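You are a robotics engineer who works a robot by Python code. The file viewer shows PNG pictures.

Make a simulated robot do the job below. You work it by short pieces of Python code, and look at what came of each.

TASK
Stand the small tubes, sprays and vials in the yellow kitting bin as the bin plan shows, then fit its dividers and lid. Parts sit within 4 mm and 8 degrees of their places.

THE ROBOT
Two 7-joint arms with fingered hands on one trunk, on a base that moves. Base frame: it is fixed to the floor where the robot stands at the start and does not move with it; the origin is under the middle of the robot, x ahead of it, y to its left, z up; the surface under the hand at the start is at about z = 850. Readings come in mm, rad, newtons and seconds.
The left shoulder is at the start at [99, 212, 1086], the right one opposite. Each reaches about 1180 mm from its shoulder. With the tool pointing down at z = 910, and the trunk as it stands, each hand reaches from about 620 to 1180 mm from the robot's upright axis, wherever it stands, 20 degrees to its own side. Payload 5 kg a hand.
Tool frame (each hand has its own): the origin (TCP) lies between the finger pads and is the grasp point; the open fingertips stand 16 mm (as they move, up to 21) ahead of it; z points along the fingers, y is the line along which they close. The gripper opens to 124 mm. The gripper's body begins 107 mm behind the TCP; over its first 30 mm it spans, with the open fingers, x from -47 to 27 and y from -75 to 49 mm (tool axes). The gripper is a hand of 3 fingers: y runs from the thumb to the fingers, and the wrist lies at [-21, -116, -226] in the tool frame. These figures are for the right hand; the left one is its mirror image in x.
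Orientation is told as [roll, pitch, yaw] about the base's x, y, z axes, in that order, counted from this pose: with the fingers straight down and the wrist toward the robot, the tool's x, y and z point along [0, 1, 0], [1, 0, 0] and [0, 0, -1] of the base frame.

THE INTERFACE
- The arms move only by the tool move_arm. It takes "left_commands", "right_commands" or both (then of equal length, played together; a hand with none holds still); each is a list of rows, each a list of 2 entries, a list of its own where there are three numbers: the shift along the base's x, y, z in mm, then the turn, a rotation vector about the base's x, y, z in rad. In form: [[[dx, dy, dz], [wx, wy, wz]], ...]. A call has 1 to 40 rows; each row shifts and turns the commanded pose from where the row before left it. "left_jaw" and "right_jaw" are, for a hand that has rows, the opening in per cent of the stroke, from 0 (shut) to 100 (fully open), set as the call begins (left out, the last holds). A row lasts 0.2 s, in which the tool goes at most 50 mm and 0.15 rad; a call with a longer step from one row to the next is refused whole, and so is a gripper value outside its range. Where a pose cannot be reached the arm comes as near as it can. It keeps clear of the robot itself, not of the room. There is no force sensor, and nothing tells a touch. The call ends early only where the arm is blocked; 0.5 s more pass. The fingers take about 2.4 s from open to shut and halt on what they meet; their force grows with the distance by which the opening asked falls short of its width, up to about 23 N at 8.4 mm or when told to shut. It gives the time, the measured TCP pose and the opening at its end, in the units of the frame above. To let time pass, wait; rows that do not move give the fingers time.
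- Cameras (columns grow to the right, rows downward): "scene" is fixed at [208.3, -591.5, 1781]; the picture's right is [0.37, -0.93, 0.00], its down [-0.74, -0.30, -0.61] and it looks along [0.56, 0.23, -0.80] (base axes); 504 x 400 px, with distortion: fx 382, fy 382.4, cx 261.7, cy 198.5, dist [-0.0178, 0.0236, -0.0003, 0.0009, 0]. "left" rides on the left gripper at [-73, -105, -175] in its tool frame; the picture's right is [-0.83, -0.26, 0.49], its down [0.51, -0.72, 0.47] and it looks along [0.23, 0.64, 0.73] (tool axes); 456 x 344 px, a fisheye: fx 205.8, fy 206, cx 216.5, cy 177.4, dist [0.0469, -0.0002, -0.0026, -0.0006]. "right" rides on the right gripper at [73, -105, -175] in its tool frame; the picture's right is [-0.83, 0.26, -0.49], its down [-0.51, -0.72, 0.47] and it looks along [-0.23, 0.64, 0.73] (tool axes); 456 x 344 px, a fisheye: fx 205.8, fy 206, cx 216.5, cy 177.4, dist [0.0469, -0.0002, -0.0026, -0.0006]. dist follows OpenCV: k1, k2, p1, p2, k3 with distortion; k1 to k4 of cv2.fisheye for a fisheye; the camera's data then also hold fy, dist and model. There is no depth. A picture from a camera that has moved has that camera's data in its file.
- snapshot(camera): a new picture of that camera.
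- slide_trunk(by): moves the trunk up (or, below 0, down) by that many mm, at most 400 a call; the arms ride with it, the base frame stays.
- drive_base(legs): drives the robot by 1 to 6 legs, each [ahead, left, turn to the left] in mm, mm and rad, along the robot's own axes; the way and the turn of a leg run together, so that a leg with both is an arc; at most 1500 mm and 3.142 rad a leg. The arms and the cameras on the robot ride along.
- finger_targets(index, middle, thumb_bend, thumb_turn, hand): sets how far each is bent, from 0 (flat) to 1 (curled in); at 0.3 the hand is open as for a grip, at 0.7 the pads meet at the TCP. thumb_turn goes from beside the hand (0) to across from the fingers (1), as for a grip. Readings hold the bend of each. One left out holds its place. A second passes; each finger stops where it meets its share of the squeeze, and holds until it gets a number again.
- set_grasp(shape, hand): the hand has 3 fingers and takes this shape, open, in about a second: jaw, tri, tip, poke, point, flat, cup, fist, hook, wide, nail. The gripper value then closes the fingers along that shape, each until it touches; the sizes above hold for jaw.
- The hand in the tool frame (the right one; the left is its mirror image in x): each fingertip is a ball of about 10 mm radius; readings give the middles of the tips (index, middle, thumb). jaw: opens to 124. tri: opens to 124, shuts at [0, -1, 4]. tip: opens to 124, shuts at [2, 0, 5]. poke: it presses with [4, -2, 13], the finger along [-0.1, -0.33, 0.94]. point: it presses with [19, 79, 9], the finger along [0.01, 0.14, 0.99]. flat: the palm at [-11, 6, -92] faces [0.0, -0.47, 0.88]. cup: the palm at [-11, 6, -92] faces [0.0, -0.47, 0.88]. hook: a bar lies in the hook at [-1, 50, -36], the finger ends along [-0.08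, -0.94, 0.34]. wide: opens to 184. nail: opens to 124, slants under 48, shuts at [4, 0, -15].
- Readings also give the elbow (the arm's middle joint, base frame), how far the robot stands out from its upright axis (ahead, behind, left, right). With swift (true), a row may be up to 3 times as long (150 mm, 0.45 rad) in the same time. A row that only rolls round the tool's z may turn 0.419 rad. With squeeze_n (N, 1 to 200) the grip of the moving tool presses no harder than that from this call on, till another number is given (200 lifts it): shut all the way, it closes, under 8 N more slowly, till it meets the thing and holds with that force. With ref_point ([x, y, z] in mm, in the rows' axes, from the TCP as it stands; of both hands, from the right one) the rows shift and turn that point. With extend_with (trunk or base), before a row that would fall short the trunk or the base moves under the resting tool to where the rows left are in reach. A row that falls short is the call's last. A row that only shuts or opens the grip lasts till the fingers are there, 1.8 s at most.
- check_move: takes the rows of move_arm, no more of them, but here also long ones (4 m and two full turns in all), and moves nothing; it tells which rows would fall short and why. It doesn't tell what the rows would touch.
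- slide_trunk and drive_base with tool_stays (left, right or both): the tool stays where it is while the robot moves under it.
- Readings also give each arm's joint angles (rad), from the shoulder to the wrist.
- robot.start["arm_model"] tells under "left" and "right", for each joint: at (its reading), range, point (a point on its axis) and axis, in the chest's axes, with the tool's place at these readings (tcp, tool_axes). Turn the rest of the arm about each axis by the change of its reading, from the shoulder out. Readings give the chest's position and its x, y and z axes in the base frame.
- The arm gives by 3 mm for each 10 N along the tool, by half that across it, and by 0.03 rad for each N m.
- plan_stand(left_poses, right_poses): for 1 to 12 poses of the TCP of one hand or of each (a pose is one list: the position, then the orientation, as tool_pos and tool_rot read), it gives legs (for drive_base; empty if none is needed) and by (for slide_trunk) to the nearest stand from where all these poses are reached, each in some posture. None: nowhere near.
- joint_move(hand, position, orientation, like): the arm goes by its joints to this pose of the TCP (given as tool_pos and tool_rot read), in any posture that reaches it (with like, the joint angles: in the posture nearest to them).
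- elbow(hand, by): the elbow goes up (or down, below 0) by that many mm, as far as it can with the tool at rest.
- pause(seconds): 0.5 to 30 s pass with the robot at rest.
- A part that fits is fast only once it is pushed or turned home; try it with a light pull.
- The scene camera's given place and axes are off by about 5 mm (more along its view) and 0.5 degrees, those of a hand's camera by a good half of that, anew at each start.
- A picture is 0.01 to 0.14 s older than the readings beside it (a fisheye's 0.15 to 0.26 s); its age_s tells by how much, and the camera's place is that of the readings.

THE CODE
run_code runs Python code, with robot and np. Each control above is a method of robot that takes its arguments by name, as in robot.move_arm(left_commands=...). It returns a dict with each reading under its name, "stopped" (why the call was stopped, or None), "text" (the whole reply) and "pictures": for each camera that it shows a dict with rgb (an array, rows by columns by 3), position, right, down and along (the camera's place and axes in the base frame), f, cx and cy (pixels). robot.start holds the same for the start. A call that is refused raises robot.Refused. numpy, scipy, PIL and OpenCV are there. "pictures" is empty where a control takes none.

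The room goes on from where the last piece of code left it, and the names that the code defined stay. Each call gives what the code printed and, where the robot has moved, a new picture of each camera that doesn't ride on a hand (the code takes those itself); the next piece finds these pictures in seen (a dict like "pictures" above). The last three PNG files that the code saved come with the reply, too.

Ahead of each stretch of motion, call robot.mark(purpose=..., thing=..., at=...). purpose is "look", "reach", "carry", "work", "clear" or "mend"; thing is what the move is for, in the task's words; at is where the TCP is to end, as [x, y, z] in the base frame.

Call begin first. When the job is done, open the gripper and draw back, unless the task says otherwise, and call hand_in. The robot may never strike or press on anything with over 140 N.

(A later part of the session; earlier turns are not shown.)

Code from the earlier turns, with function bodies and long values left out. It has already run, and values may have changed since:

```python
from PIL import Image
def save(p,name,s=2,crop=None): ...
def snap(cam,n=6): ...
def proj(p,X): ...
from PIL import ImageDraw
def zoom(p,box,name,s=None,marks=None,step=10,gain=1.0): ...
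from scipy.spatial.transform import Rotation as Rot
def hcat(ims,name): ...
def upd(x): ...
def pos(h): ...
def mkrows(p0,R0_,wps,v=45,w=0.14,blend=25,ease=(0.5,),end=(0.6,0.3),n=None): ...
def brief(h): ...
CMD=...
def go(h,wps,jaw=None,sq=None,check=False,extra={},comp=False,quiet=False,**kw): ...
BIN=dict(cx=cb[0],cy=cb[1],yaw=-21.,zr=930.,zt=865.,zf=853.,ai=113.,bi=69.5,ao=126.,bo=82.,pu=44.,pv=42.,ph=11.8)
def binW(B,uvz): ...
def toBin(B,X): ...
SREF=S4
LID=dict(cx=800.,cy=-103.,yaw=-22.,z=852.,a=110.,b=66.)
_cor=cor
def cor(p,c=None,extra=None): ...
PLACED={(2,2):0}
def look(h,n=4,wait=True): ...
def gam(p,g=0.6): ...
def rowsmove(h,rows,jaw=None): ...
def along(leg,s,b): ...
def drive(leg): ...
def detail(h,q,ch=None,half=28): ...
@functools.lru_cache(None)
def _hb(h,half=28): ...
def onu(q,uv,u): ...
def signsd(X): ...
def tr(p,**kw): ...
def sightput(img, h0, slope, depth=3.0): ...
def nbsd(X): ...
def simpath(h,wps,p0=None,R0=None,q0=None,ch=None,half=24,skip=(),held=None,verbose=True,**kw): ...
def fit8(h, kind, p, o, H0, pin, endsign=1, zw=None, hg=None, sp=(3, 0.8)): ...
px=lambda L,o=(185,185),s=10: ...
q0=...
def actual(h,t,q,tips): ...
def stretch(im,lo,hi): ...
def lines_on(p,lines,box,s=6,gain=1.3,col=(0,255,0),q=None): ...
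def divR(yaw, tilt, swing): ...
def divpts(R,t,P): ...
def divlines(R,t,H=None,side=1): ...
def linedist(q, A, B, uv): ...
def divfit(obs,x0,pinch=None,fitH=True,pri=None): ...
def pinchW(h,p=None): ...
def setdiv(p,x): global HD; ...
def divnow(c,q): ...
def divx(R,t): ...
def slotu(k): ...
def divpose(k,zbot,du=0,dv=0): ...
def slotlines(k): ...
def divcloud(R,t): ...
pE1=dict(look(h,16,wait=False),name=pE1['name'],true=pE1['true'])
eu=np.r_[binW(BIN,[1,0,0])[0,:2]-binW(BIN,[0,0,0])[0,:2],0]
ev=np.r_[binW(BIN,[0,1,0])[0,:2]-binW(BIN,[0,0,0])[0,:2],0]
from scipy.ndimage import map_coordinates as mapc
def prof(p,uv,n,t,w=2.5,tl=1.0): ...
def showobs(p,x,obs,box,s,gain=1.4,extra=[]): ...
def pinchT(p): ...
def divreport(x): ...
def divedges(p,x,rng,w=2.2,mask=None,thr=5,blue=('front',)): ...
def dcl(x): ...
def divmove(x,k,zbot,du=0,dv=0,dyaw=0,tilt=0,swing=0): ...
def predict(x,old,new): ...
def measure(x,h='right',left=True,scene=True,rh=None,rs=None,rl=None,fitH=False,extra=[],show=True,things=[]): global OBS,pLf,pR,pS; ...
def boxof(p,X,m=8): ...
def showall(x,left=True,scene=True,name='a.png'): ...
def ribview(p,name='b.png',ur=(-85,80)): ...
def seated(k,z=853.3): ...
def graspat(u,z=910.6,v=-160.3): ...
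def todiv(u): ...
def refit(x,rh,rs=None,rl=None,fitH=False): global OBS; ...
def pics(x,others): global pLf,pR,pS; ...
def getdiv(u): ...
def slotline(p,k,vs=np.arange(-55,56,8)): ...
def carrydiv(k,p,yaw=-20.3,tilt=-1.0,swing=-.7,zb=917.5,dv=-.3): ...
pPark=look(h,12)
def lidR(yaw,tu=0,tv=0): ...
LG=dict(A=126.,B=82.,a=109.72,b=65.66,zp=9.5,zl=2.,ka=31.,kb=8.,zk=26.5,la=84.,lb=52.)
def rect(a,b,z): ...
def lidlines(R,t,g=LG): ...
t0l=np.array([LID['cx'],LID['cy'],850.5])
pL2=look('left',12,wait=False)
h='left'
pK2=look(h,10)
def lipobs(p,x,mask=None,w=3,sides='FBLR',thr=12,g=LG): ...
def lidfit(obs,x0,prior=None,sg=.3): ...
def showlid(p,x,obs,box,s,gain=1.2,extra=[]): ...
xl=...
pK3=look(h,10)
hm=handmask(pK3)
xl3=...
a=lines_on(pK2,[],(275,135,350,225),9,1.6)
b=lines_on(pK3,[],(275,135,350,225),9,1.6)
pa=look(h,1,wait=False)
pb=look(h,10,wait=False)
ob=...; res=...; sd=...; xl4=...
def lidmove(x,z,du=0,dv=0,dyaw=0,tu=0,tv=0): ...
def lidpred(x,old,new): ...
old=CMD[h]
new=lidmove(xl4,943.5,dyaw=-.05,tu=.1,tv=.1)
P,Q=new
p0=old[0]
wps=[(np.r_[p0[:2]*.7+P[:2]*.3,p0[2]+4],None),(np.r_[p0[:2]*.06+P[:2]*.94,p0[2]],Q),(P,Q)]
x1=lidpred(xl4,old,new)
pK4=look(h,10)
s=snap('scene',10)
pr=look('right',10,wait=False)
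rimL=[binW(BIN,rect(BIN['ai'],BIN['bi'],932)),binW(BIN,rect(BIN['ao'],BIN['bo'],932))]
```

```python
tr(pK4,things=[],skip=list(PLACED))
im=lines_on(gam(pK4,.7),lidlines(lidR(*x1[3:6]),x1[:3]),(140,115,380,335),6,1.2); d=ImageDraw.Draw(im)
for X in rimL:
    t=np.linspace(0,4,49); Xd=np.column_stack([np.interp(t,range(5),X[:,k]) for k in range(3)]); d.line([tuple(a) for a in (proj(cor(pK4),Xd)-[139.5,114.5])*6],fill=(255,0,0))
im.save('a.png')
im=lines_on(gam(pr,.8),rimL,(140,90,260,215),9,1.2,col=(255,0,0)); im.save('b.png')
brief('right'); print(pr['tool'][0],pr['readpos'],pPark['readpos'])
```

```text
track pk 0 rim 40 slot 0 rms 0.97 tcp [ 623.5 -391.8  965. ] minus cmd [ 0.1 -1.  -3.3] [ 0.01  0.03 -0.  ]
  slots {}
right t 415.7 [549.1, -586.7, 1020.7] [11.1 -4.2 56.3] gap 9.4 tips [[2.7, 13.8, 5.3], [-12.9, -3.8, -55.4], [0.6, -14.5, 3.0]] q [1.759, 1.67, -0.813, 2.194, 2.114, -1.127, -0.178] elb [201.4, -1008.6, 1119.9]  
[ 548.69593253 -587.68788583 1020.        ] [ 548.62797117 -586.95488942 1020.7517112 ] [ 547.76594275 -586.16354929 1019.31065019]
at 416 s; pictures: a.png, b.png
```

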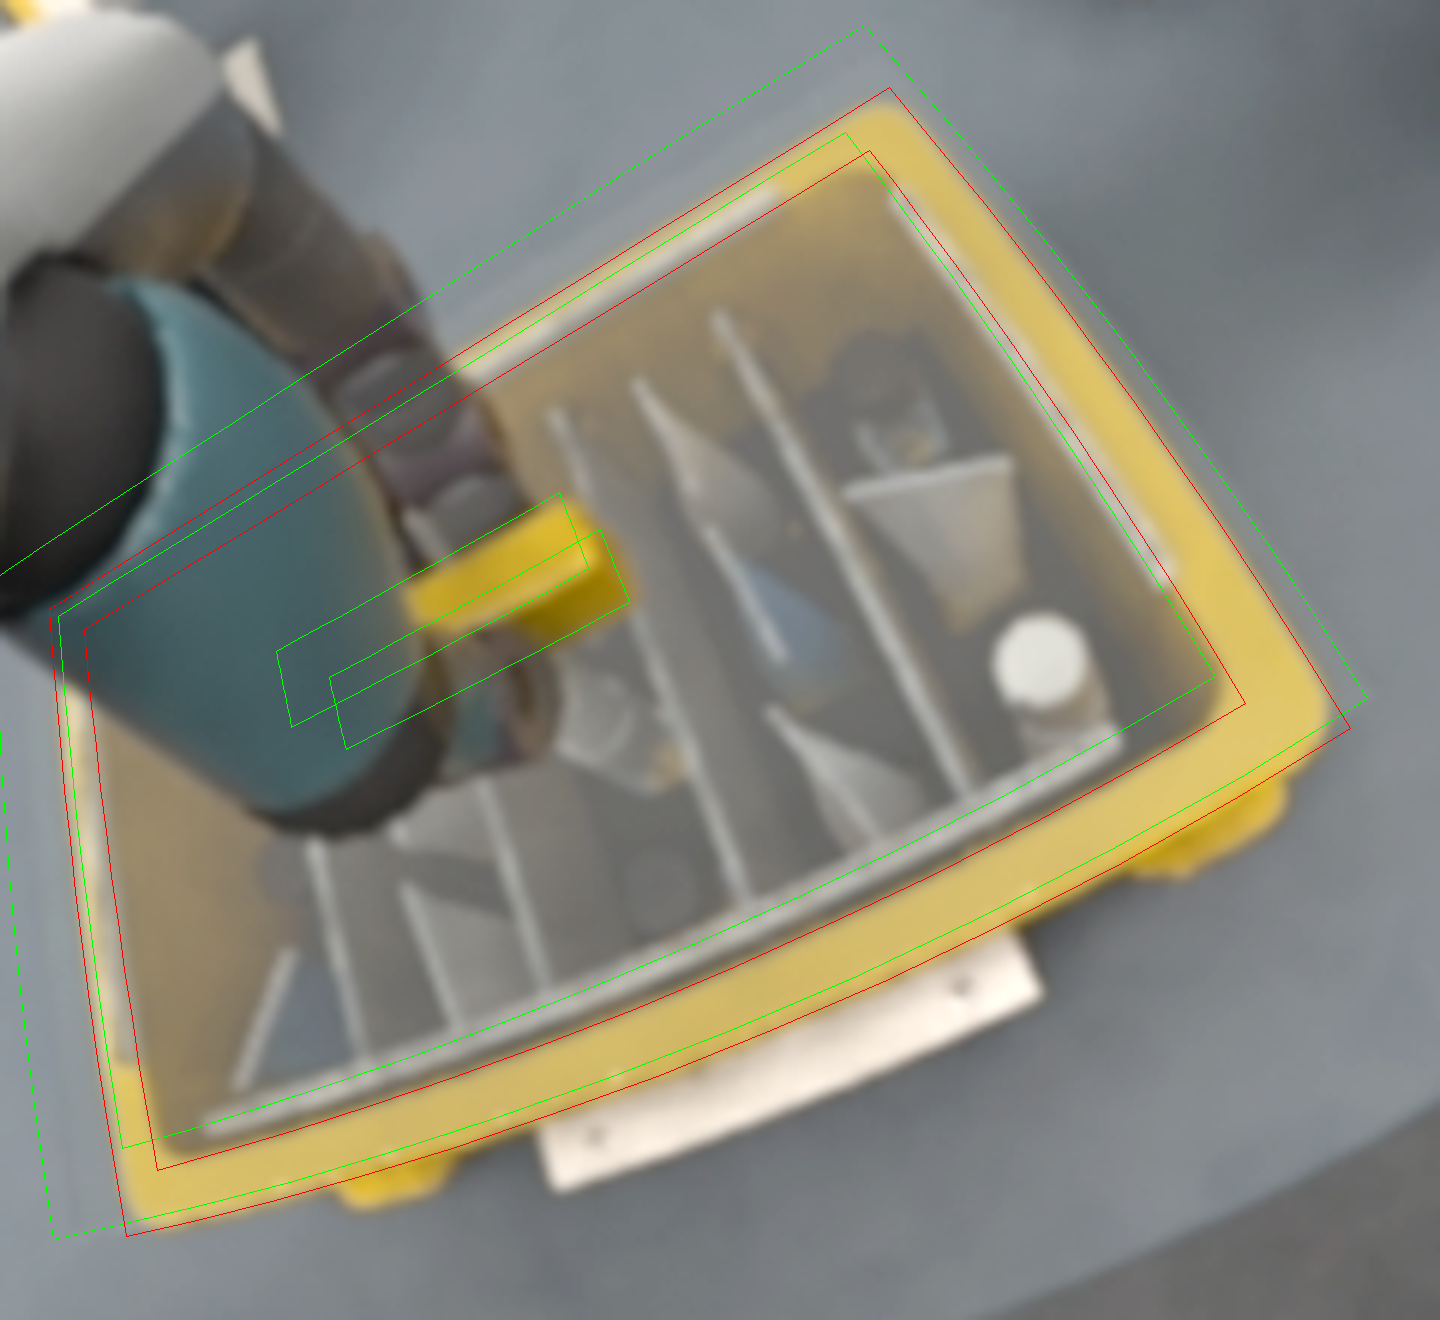

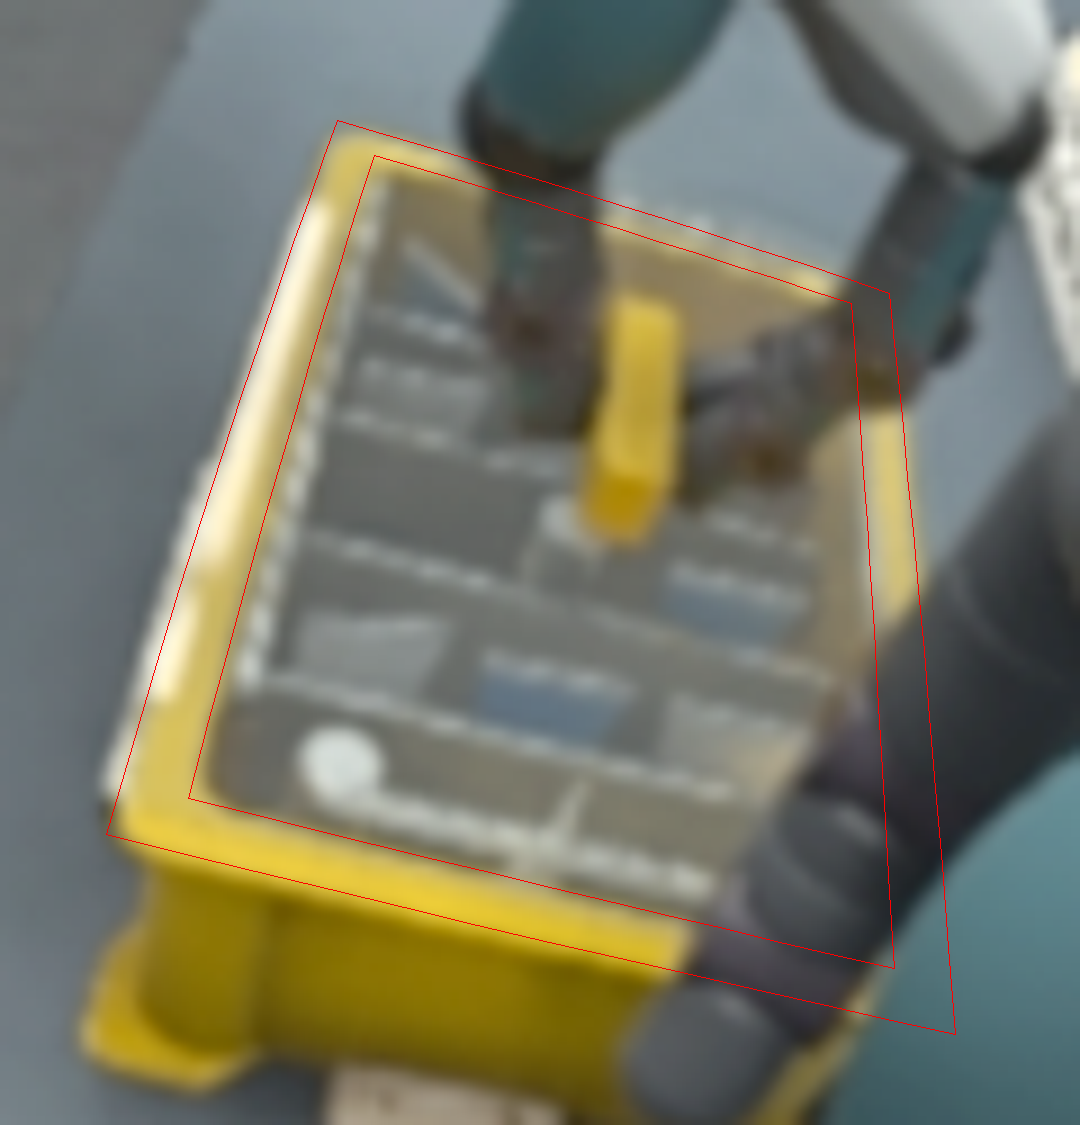

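```python
import matplotlib
def sideprof(p,q,side,a,z=932.,rng=(-14,20),half=8):
    e={'R':(1,0),'L':(-1,0),'F':(0,-1),'B':(0,1)}[side]; e=np.array(e,float); d=np.array([abs(e[1]),abs(e[0])]); base=e*[BIN['ai'],BIN['bi']]+d*a
    us=np.arange(rng[0],rng[1],.2); P=np.array([[np.r_[base+u*e+k*d,z] for u in us] for k in np.linspace(-half,half,9)]).reshape(-1,3); U=proj(q,binW(BIN,P))
    return us,np.stack([mapc(p['rgb'][...,c].astype(float),[U[:,1],U[:,0]],order=3,mode='nearest').reshape(9,-1).mean(0) for c in range(3)],1)
def plotprofs(p,q,items,name):
    W_,H_=420,260; im=Image.new('RGB',(W_*4,H_*((len(items)+3)//4)),'white'); d=ImageDraw.Draw(im)
    for i,(sd,a) in enumerate(items):
        us,C=sideprof(p,q,sd,a); ox,oy=(i%4)*W_,(i//4)*H_
        for u in range(-14,20,2):
            X=ox+(u+14)*12; d.line([X,oy+10,X,oy+H_-12],fill=(0,0,0) if u==0 else (220,220,220)); d.text((X-4,oy+H_-12),str(u),fill='black')
        for vals,col in((C[:,0]-C[:,2],(220,150,0)),(C[:,2],(0,0,255))):
            d.line([(ox+(u+14)*12,oy+H_-25-v*1.3) for u,v in zip(us,vals)],fill=col,width=2)
        d.text((ox+5,oy+2),'%s %g'%(sd,a),fill='red')
    im.save(name)
q0=_cor(pK4,None,np.zeros(6))
plotprofs(pK4,q0,[('R',-35),('R',35),('L',-40),('L',-20),('F',-75),('F',0),('F',50),('B',70)],'a.png')
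print(toBin(BIN,q0['position']))
```

```text
Traceback (most recent call last):
  File "code237", line 1, in <module>
    import matplotlib
ModuleNotFoundError: No module named 'matplotlib'
at 416 s; pictures: none, as the robot has not moved
```

```python
def sideprof(p,q,side,a,z=932.,rng=(-14,20),half=8):
    e={'R':(1,0),'L':(-1,0),'F':(0,-1),'B':(0,1)}[side]; e=np.array(e,float); d=np.array([abs(e[1]),abs(e[0])]); base=e*[BIN['ai'],BIN['bi']]+d*a
    us=np.arange(rng[0],rng[1],.2); P=np.array([[np.r_[base+u*e+k*d,z] for u in us] for k in np.linspace(-half,half,9)]).reshape(-1,3); U=proj(q,binW(BIN,P))
    return us,np.stack([mapc(p['rgb'][...,c].astype(float),[U[:,1],U[:,0]],order=3,mode='nearest').reshape(9,-1).mean(0) for c in range(3)],1)
def plotprofs(p,q,items,name):
    W_,H_=420,260; im=Image.new('RGB',(W_*4,H_*((len(items)+3)//4)),'white'); d=ImageDraw.Draw(im)
    for i,(sd,a) in enumerate(items):
        us,C=sideprof(p,q,sd,a); ox,oy=(i%4)*W_,(i//4)*H_
        for u in range(-14,20,2):
            X=ox+(u+14)*12; d.line([X,oy+10,X,oy+H_-12],fill=(0,0,0) if u==0 else (220,220,220)); d.text((X-4,oy+H_-12),str(u),fill='black')
        for vals,col in((C[:,0]-C[:,2],(220,150,0)),(C[:,2],(0,0,255))):
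            d.line([(ox+(u+14)*12,oy+H_-35-v*1.3) for u,v in zip(us,vals)],fill=col,width=2)
        d.text((ox+5,oy+2),'%s %g'%(sd,a),fill='red')
    im.save(name)
q0=_cor(pK4,None,np.zeros(6))
plotprofs(pK4,q0,[('R',-35),('R',35),('L',-55),('L',-25),('F',-75),('F',0),('F',50),('B',70)],'a.png')
print(toBin(BIN,q0['position']))
```

```text
[[  77.99739934 -108.41222961 1143.92409357]]
at 416 s; pictures: a.png
```

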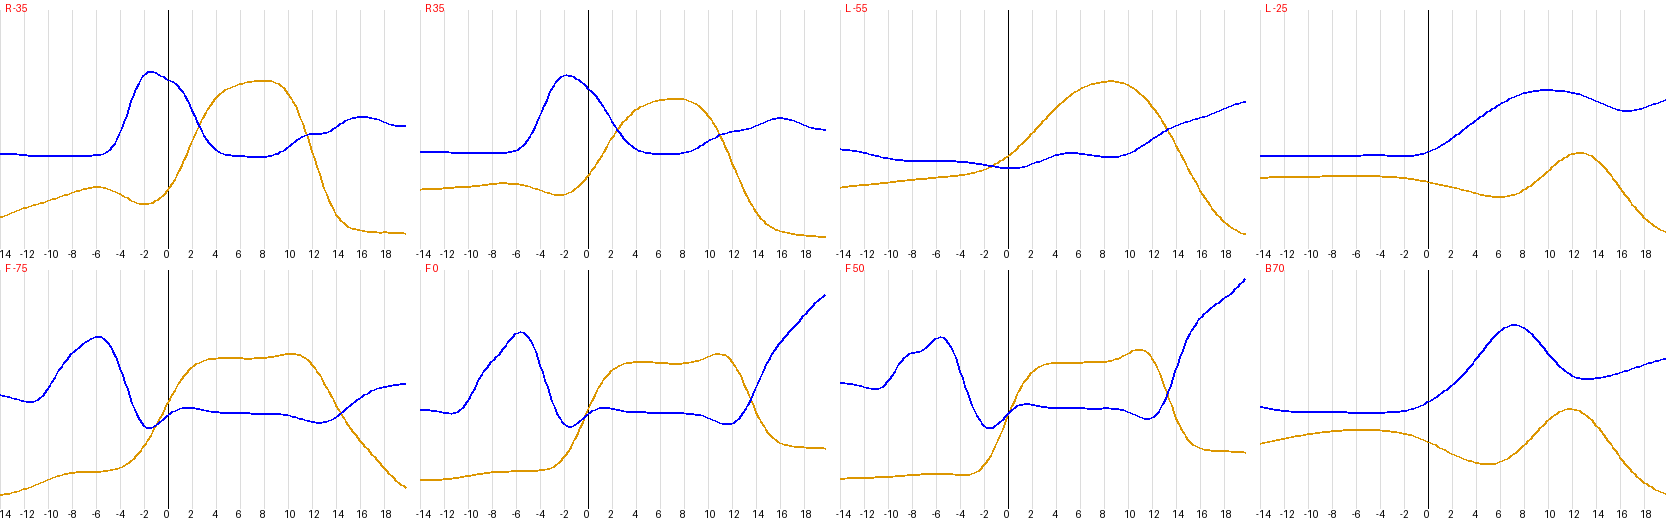

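```python
old=CMD[h]; d=-0.9*eu+0.6*ev
go(h,[(old[0]+d+[0,0,-3],None),(old[0]+d+[0,0,-15],None)],v=3.5,ease=(.8,),end=(.7,),blend=0)
pK5=look(h,10); s5b=snap('scene',10); pr=look('right',10,wait=False); brief(h)
q0=_cor(pK5,None,np.zeros(6))
plotprofs(pK5,q0,[('R',-35),('R',35),('L',-55),('L',-25),('F',-75),('F',0),('F',50),('B',70)],'a.png')
lines_on(gam(pK5,.7),[],(135,110,385,340),5,1.2).save('b.png')
hcat([lines_on(gam(s5b,.8),[],(180,195,315,325),6,1.2),lines_on(gam(pr,.8),[],(140,90,260,215),6,1.2)],'c.png')
```

```text
left t 417.1 [624.1, -389.3, 954.6] [  0.7  -0.4 -20.3] gap 13.3 tips [[-8.2, 14.3, 4.5], [15.1, 14.6, 3.6], [0.1, -17.3, 2.8]] q [2.454, 0.354, -1.625, 2.014, 1.192, -1.23, 1.201] elb [426.1, 98.7, 1202.3]  
   err [-0.2  0.8  1.3] [-0.3   0.04 -0.21]
left t 417.6 [624.2, -389.3, 954.5] [  0.8  -0.3 -20.2] gap 13.3 tips [[-7.5, 13.5, 3.5], [15.1, 14.6, 3.6], [0.1, -17.3, 2.8]] q [2.454, 0.354, -1.625, 2.014, 1.192, -1.23, 1.201] elb [426.1, 98.7, 1202.3]
at 418 s; pictures: scene, a.png, b.png, c.png
```

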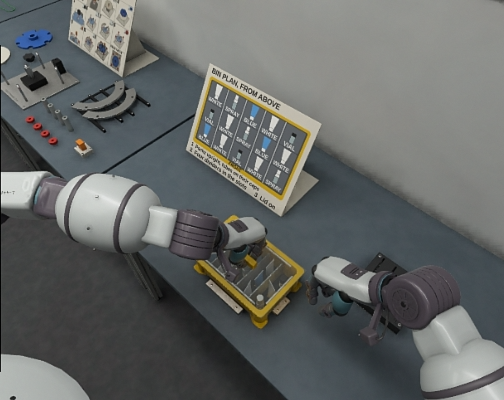

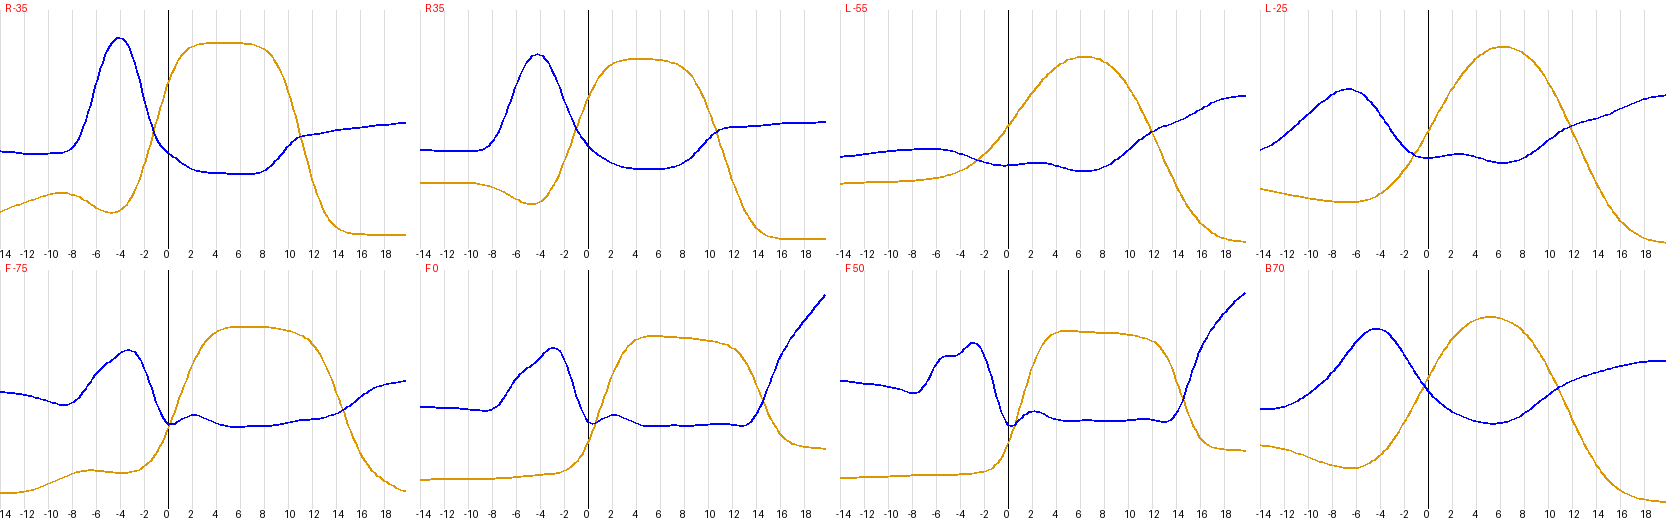

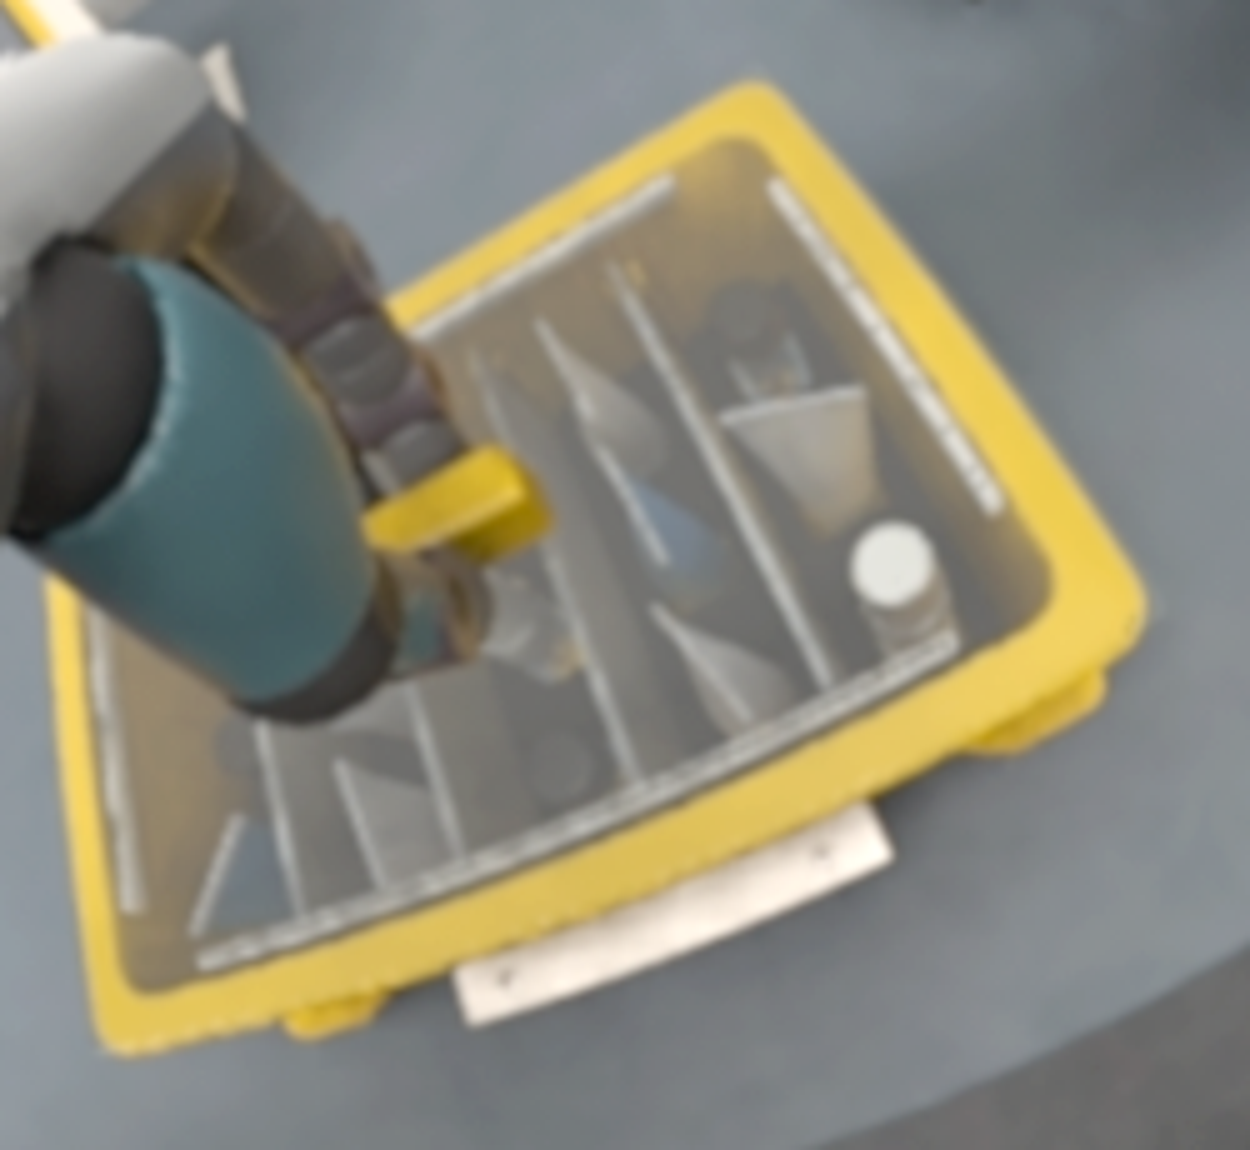

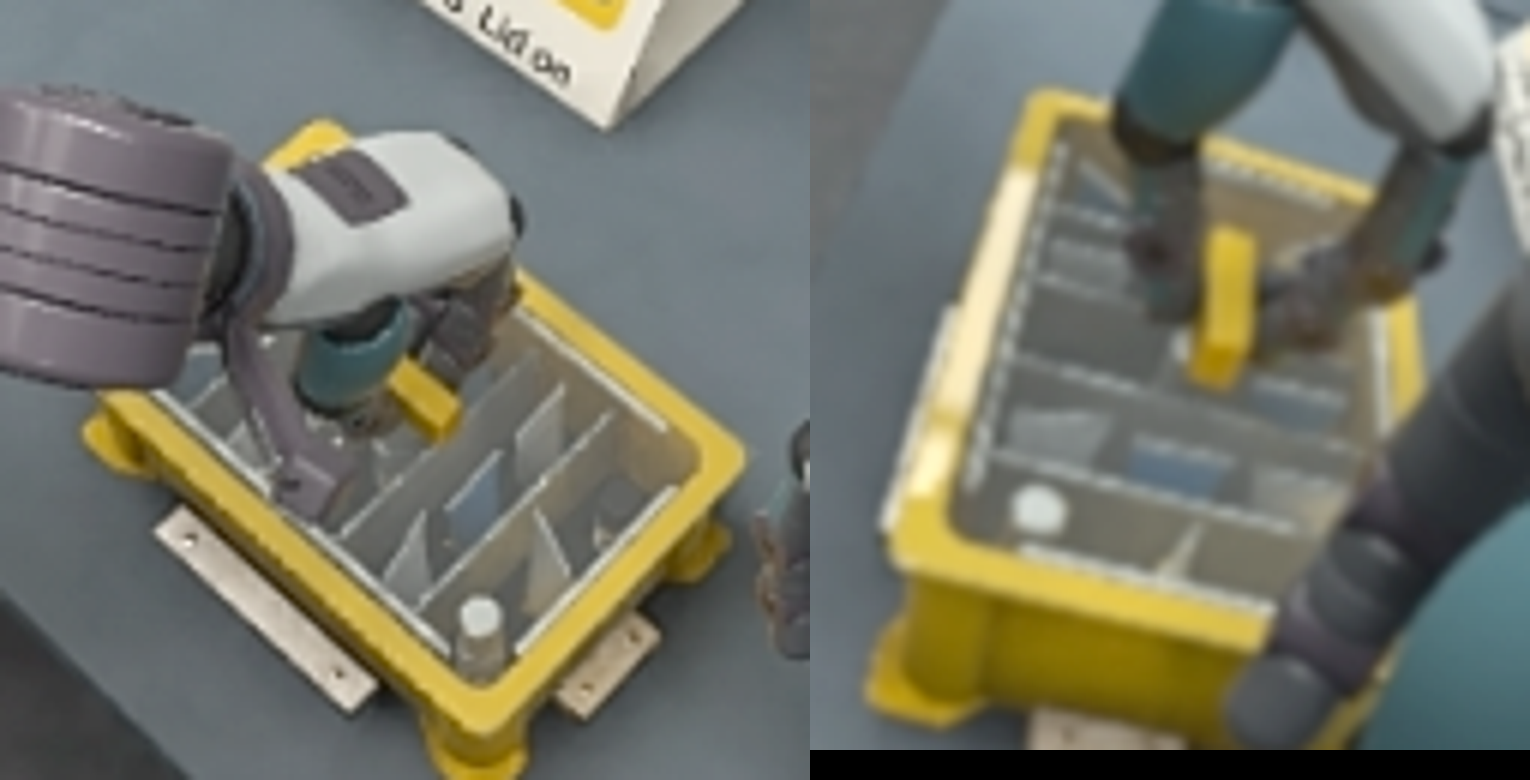

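```python
robot.mark(purpose='work',thing='lid',at=(CMD[h][0]+[0,0,-5]).tolist())
rowsmove(h,[[0,0,-2.5],[0,0,-2.5],[0,0,0]]); brief(h); print((pos(h)-CMD[h][0]).round(1))
pK6=look(h,10); brief(h); pr2=look('right',10,wait=False)
q0=_cor(pK6,None,np.zeros(6))
plotprofs(pK6,q0,[('R',-35),('R',35),('L',-55),('L',-25),('F',-75),('F',0),('F',50),('B',70)],'a.png')
hcat([lines_on(gam(pK6,.7),[],(135,110,385,340),4,1.2),lines_on(gam(pr2,.8),[],(140,90,260,215),6,1.2)],'b.png')
```

```text
left t 418.3 [623.7, -389.4, 954.2] [  0.8  -0.5 -20.2] gap 13.6 tips [[-7.6, 14.1, 5.2], [15.8, 15.2, 3.7], [0.1, -17.3, 2.8]] q [2.452, 0.354, -1.625, 2.016, 1.189, -1.23, 1.203] elb [426.7, 100.2, 1199.7]  
[-0.6  0.7  5.9]
left t 418.8 [623.8, -389.4, 954.1] [  0.8  -0.3 -20.2] gap 13.6 tips [[-7.9, 13.3, 3.6], [15.8, 15.2, 3.7], [0.1, -17.3, 2.8]] q [2.452, 0.354, -1.625, 2.016, 1.189, -1.23, 1.203] elb [426.7, 100.2, 1199.7]
at 419 s; pictures: scene, a.png, b.png
```

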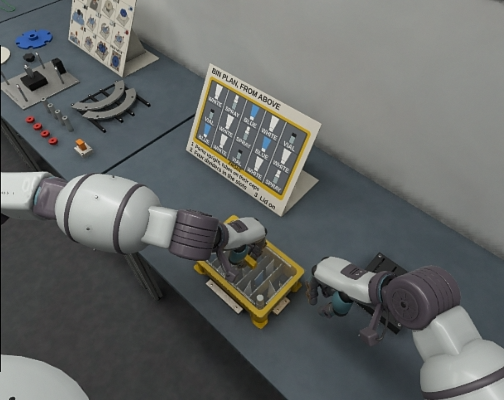

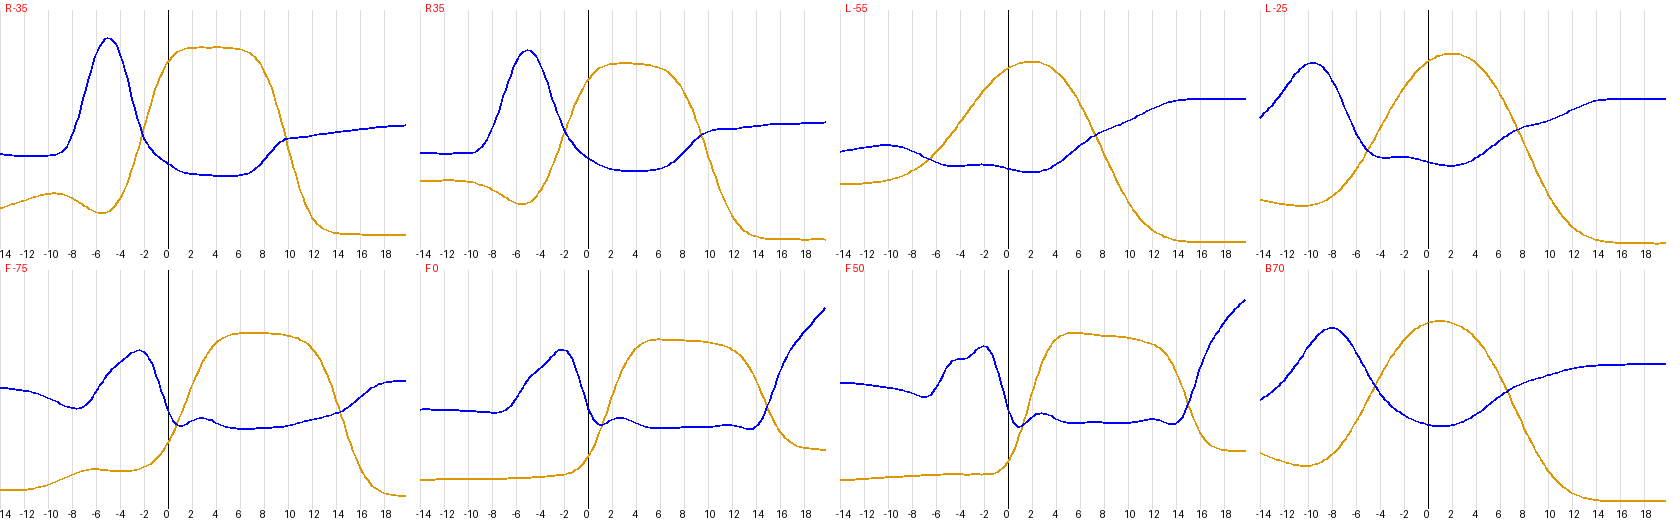

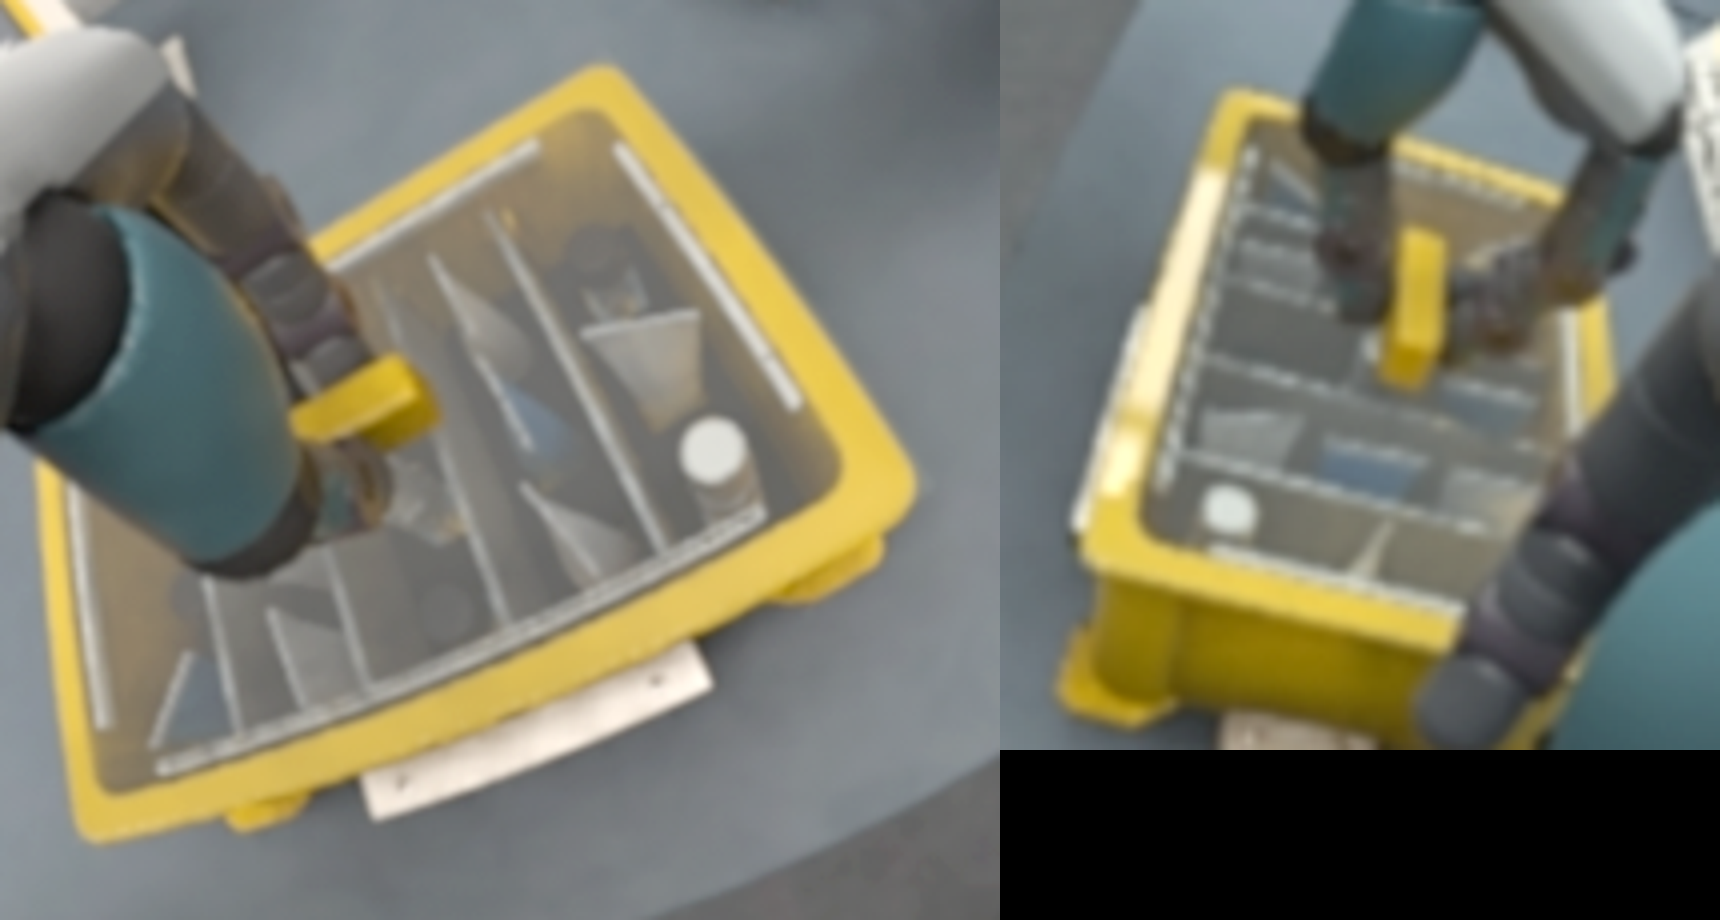

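```python
def lidprof(p,x,side,a,rng=(-8,26),half=14,q=None):
    q=q or cor(p); R=lidR(*x[3:6]); e=np.array({'R':(1,0,0),'L':(-1,0,0),'F':(0,-1,0),'B':(0,1,0)}[side],float); d=np.array([abs(e[1]),abs(e[0]),0]); base=e*[LG['a'],LG['b'],0]+d*a+[0,0,2]
    us=np.arange(rng[0],rng[1],.2); P=np.array([[base+u*e+k*d for u in us] for k in np.linspace(-half,half,21)]).reshape(-1,3); U=proj(q,P@R.T+x[:3])
    return us,np.stack([mapc(p['rgb'][...,c].astype(float),[U[:,1],U[:,0]],order=3,mode='nearest').reshape(21,-1).mean(0) for c in range(3)],1)
def plotlid(items,name):
    W_,H_=420,260; im=Image.new('RGB',(W_*4,H_*((len(items)+3)//4)),'white'); d=ImageDraw.Draw(im)
    for i,(nm,p,x,sd,a) in enumerate(items):
        us,C=lidprof(p,x,sd,a); ox,oy=(i%4)*W_,(i//4)*H_
        for u in range(-8,26,2):
            X=ox+(u+8)*12; d.line([X,oy+10,X,oy+H_-12],fill=(0,0,0) if u==0 else (220,220,220)); d.text((X-4,oy+H_-12),str(u),fill='black')
        g=C.mean(1); b=np.median(g[(us>6)&(us<12)]); cb=C[:,0]-C[:,2]; cb=cb-np.median(cb[(us>6)&(us<12)])
        d.line([(ox+(u+8)*12,oy+H_-100-np.clip((v-b)*8,-85,30)) if abs(u)>4.5 else (ox+(u+8)*12,oy+H_-100-np.clip((v-b)*1.6,-85,150)) for u,v in zip(us,g)],fill=(0,0,0),width=2)
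        d.line([(ox+(u+8)*12,oy+H_-100-np.clip(v*6,-85,100)) for u,v in zip(us,cb)],fill=(220,150,0),width=2)
        d.text((ox+5,oy+2),'%s %s %g cam %s'%(nm,sd,a,((cor(p)['position']-x[:3])@lidR(*x[3:6])).round()),fill='red')
    im.save(name)
xt=np.r_[t0l,LID['yaw'],0,0]
plotlid([('K2',pK2,xl,'R',-20),('K2',pK2,xl,'L',-30),('K2',pK2,xl,'F',30),('K2',pK2,xl,'B',60),
('L2',pL2,xt,'R',-20),('L2',pL2,xt,'L',-30),('L2',pL2,xt,'F',30),('L2',pL2,xt,'B',50),
('E1',pE1,xt,'R',-30),('E1',pE1,xt,'L',-30),('E1',pE1,xt,'F',30),('K3',pK3,xl4,'L',-30)],'a.png')
```

```text
at 419 s; pictures: a.png
```

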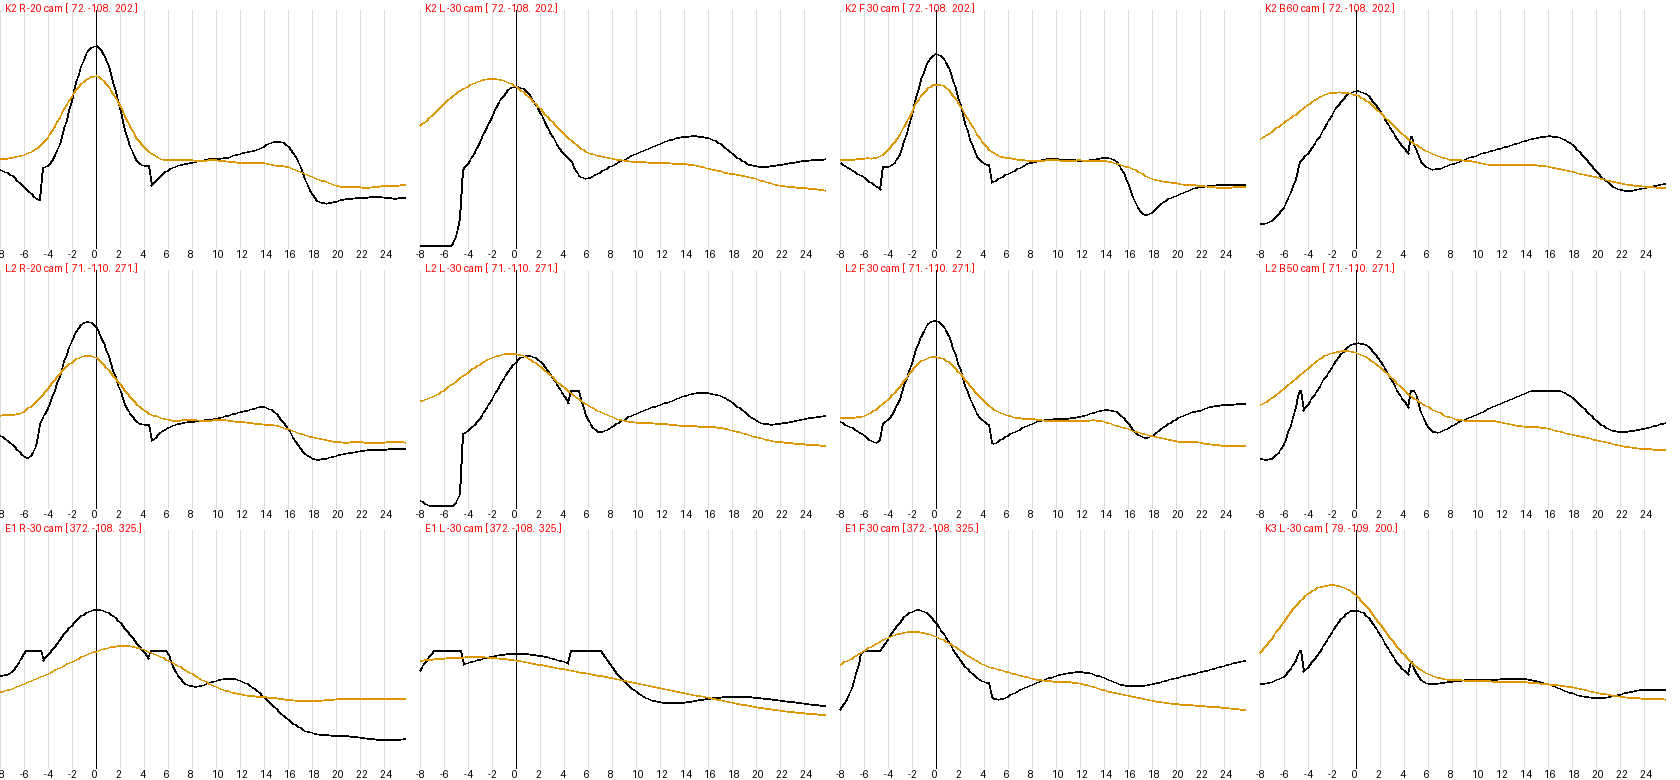

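```python
endL=binW(BIN,[-190,-90,1060])[0]; endR=binW(BIN,[270,-50,1050])[0]
robot.mark(purpose='clear',thing='lid',at=endL.tolist())
rowsmove(h,[[0,0,2.8],[0,0,2.8]]); brief(h)
rowsmove(h,[[0,0,0],[0,0,0],[0,0,0]],jaw=30); brief(h)
p0=CMD[h][0]
wl=[(p0+[0,0,50],None),(np.r_[p0[:2]*.75+endL[:2]*.25,1040],None),(endL,None)]
rl_=mkrows(p0,CMD[h][1],wl,v=30,ease=(.3,.6),end=(.7,.4),blend=20)
rr_=mkrows(CMD['right'][0],CMD['right'][1],[(endR,None)],v=30,n=len(rl_))
print(len(rl_),len(rr_)); print(robot.check_move(left_commands=rl_,right_commands=rr_)['text'].split('\n')[0])
simpath(h,wl,half=62); simpath('right',[(endR,None)],half=62)
pK7=look(h,6); lines_on(gam(pK7,.7),[],(135,110,385,340),4,1.2).save('a.png'); brief(h)
```

```text
left t 419.4 [623.6, -389.9, 953.1] [  0.7  -0.4 -20.2] gap 13.6 tips [[-7.6, 13.8, 4.9], [15.8, 15.2, 3.7], [0.1, -17.3, 2.8]] q [2.461, 0.354, -1.632, 2.018, 1.194, -1.225, 1.206] elb [422.3, 99.5, 1203.0]  
left t 421.5 [623.7, -390.5, 951.9] [  0.7  -0.2 -20.2] gap 35.4 tips [[-7.6, 21.8, 3.1], [15.3, 24.4, 3.6], [-1.5, -20.7, 1.6]] q [2.461, 0.354, -1.634, 2.018, 1.196, -1.225, 1.206] elb [422.3, 99.5, 1203.0]  
12 12
every row is in reach
{'sign': (176.0, 0.0), 'wall': (436.0, 0.0), 'bin': (16.0, 0.0), 'things': (178.0, 0.0), 'placed': (29.0, 0.0), 'nb': (847.0, 0.0), 'held': (99.0, 0.0), 'margin': (0.42, 0.95), '-err': (-0.0, 0.55)} q [ 2.48  0.79 -1.43  2.09  1.44 -1.3   0.79] cam (-63, 87) elb [ 288.  256. 1191.]
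{'sign': (326.0, 0.0), 'wall': (419.0, 0.0), 'bin': (89.0, 0.0), 'things': (172.0, 0.0), 'placed': (109.0, 0.0), 'nb': (1163.0, 0.0), 'held': (99.0, 0.0), 'margin': (0.25, 0.86), '-err': (-0.0, 0.86)} q [ 1.83  1.87 -0.83  2.27  2.28 -1.15 -0.27] cam (23, 105) elb [  112. -1015.  1150.]
left t 422.0 [622.2, -390.9, 953.5] [  0.7  -0.3 -20.2] gap 36.0 tips [[-8.9, 27.6, 5.4], [14.5, 27.4, 4.9], [-0.3, -30.5, 2.8]] q [2.461, 0.354, -1.632, 2.018, 1.196, -1.225, 1.206] elb [422.3, 99.5, 1203.0]
at 422 s; pictures: scene, a.png
```

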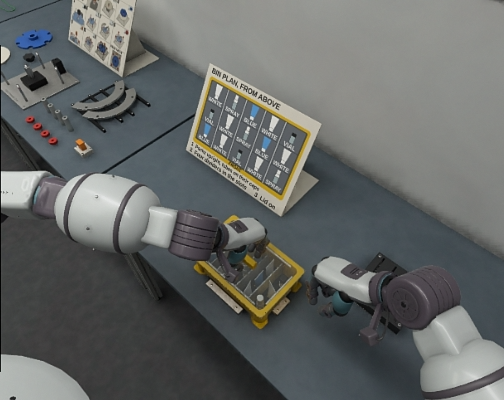

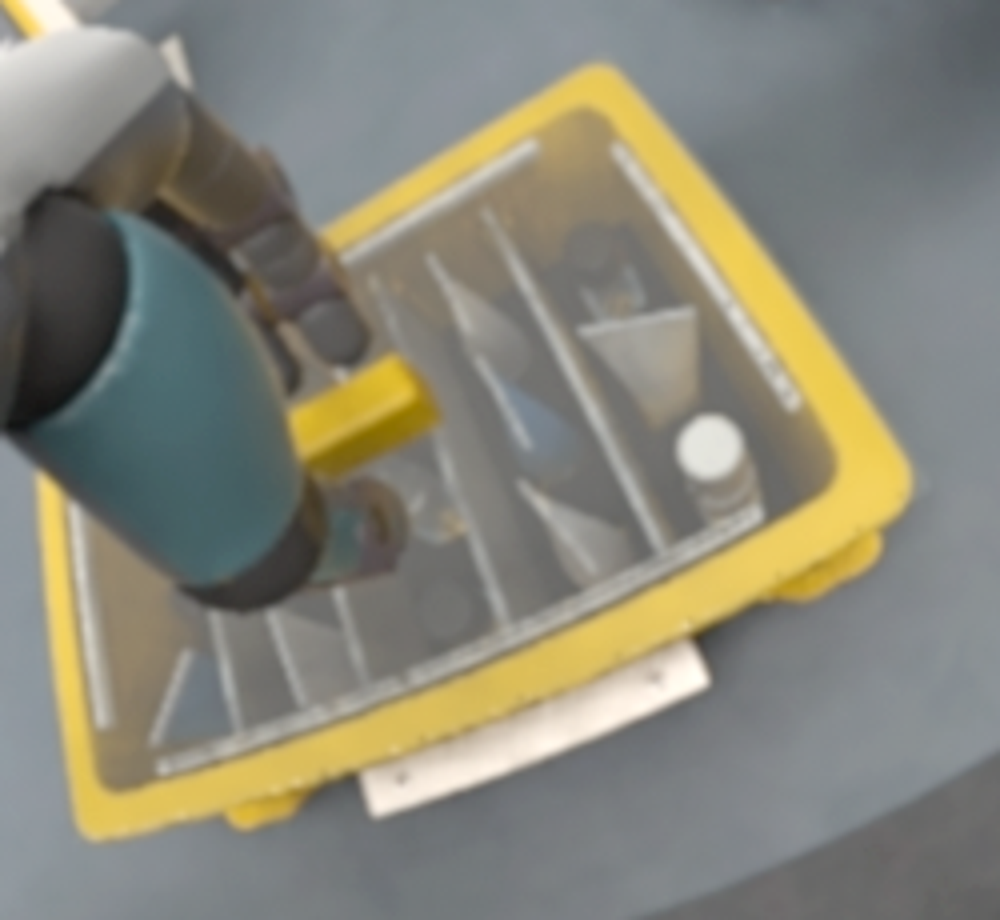

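```python
r=upd(robot.move_arm(left_commands=rl_,right_commands=rr_,left_jaw=50,right_jaw=60)); print(r['stopped'])
CMD['left']=(endL,CMD['left'][1]); CMD['right']=(endR,CMD['right'][1]); brief('left'); brief('right')
pF=look('left',10); pFr=look('right',10,wait=False); sF=snap('scene',12)
save(sF,'a.png',3)
xs=np.r_[binW(BIN,[0,0,930.2])[0],BIN['yaw'],0,0]
binbox=binW(BIN,[[a,b,z] for a in(-130,130) for b in(-86,86) for z in(850,940)])
hcat([lines_on(gam(sF,.8),[],(182,205,312,332),7,1.15),lines_on(gam(pF,.75),[],boxof(pF,binbox,4),5,1.2)],'b.png')
ob=lipobs(sF,xs,w=2,thr=6); xf,sd,res=lidfit(ob,xs,prior=lambda x:[(x[2]-930.2)/1.,x[4]/.5,x[5]/.5]); print(toBin(BIN,xf[:3]).round(1),(xf[3:]-[BIN['yaw'],0,0]).round(2),len(ob))
d=np.abs(sF['rgb'].astype(int)-SREF['rgb'].astype(int)).sum(2); hcat([Image.fromarray(SREF['rgb']).resize((756,600)),Image.fromarray(np.clip(d*2,0,255).astype(np.uint8)).convert('RGB').resize((756,600))],'c.png')
```

```text
None
left t 424.9 [604.2, -177.5, 1060.3] [  0.8  -0.4 -20.4] gap 59.9 tips [[-8.3, 40.2, 4.7], [14.4, 41.3, 5.5], [0.3, -41.7, 3.8]] q [2.527, 0.798, -1.499, 2.094, 1.461, -1.253, 0.799] elb [281.0, 256.2, 1208.1]  
right t 424.9 [482.0, -622.2, 1050.4] [11.1 -4.2 56.3] gap 72.6 tips [[0.4, 46.0, 5.3], [-12.9, -3.8, -55.4], [0.2, -48.0, 3.2]] q [1.812, 1.874, -0.829, 2.271, 2.283, -1.133, -0.283] elb [107.5, -1014.4, 1155.7]  
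[[  1.6   0.2 929.1]] [-0.06 -0.29 -0.51] 68
at 425 s; pictures: scene, a.png, b.png, c.png
```

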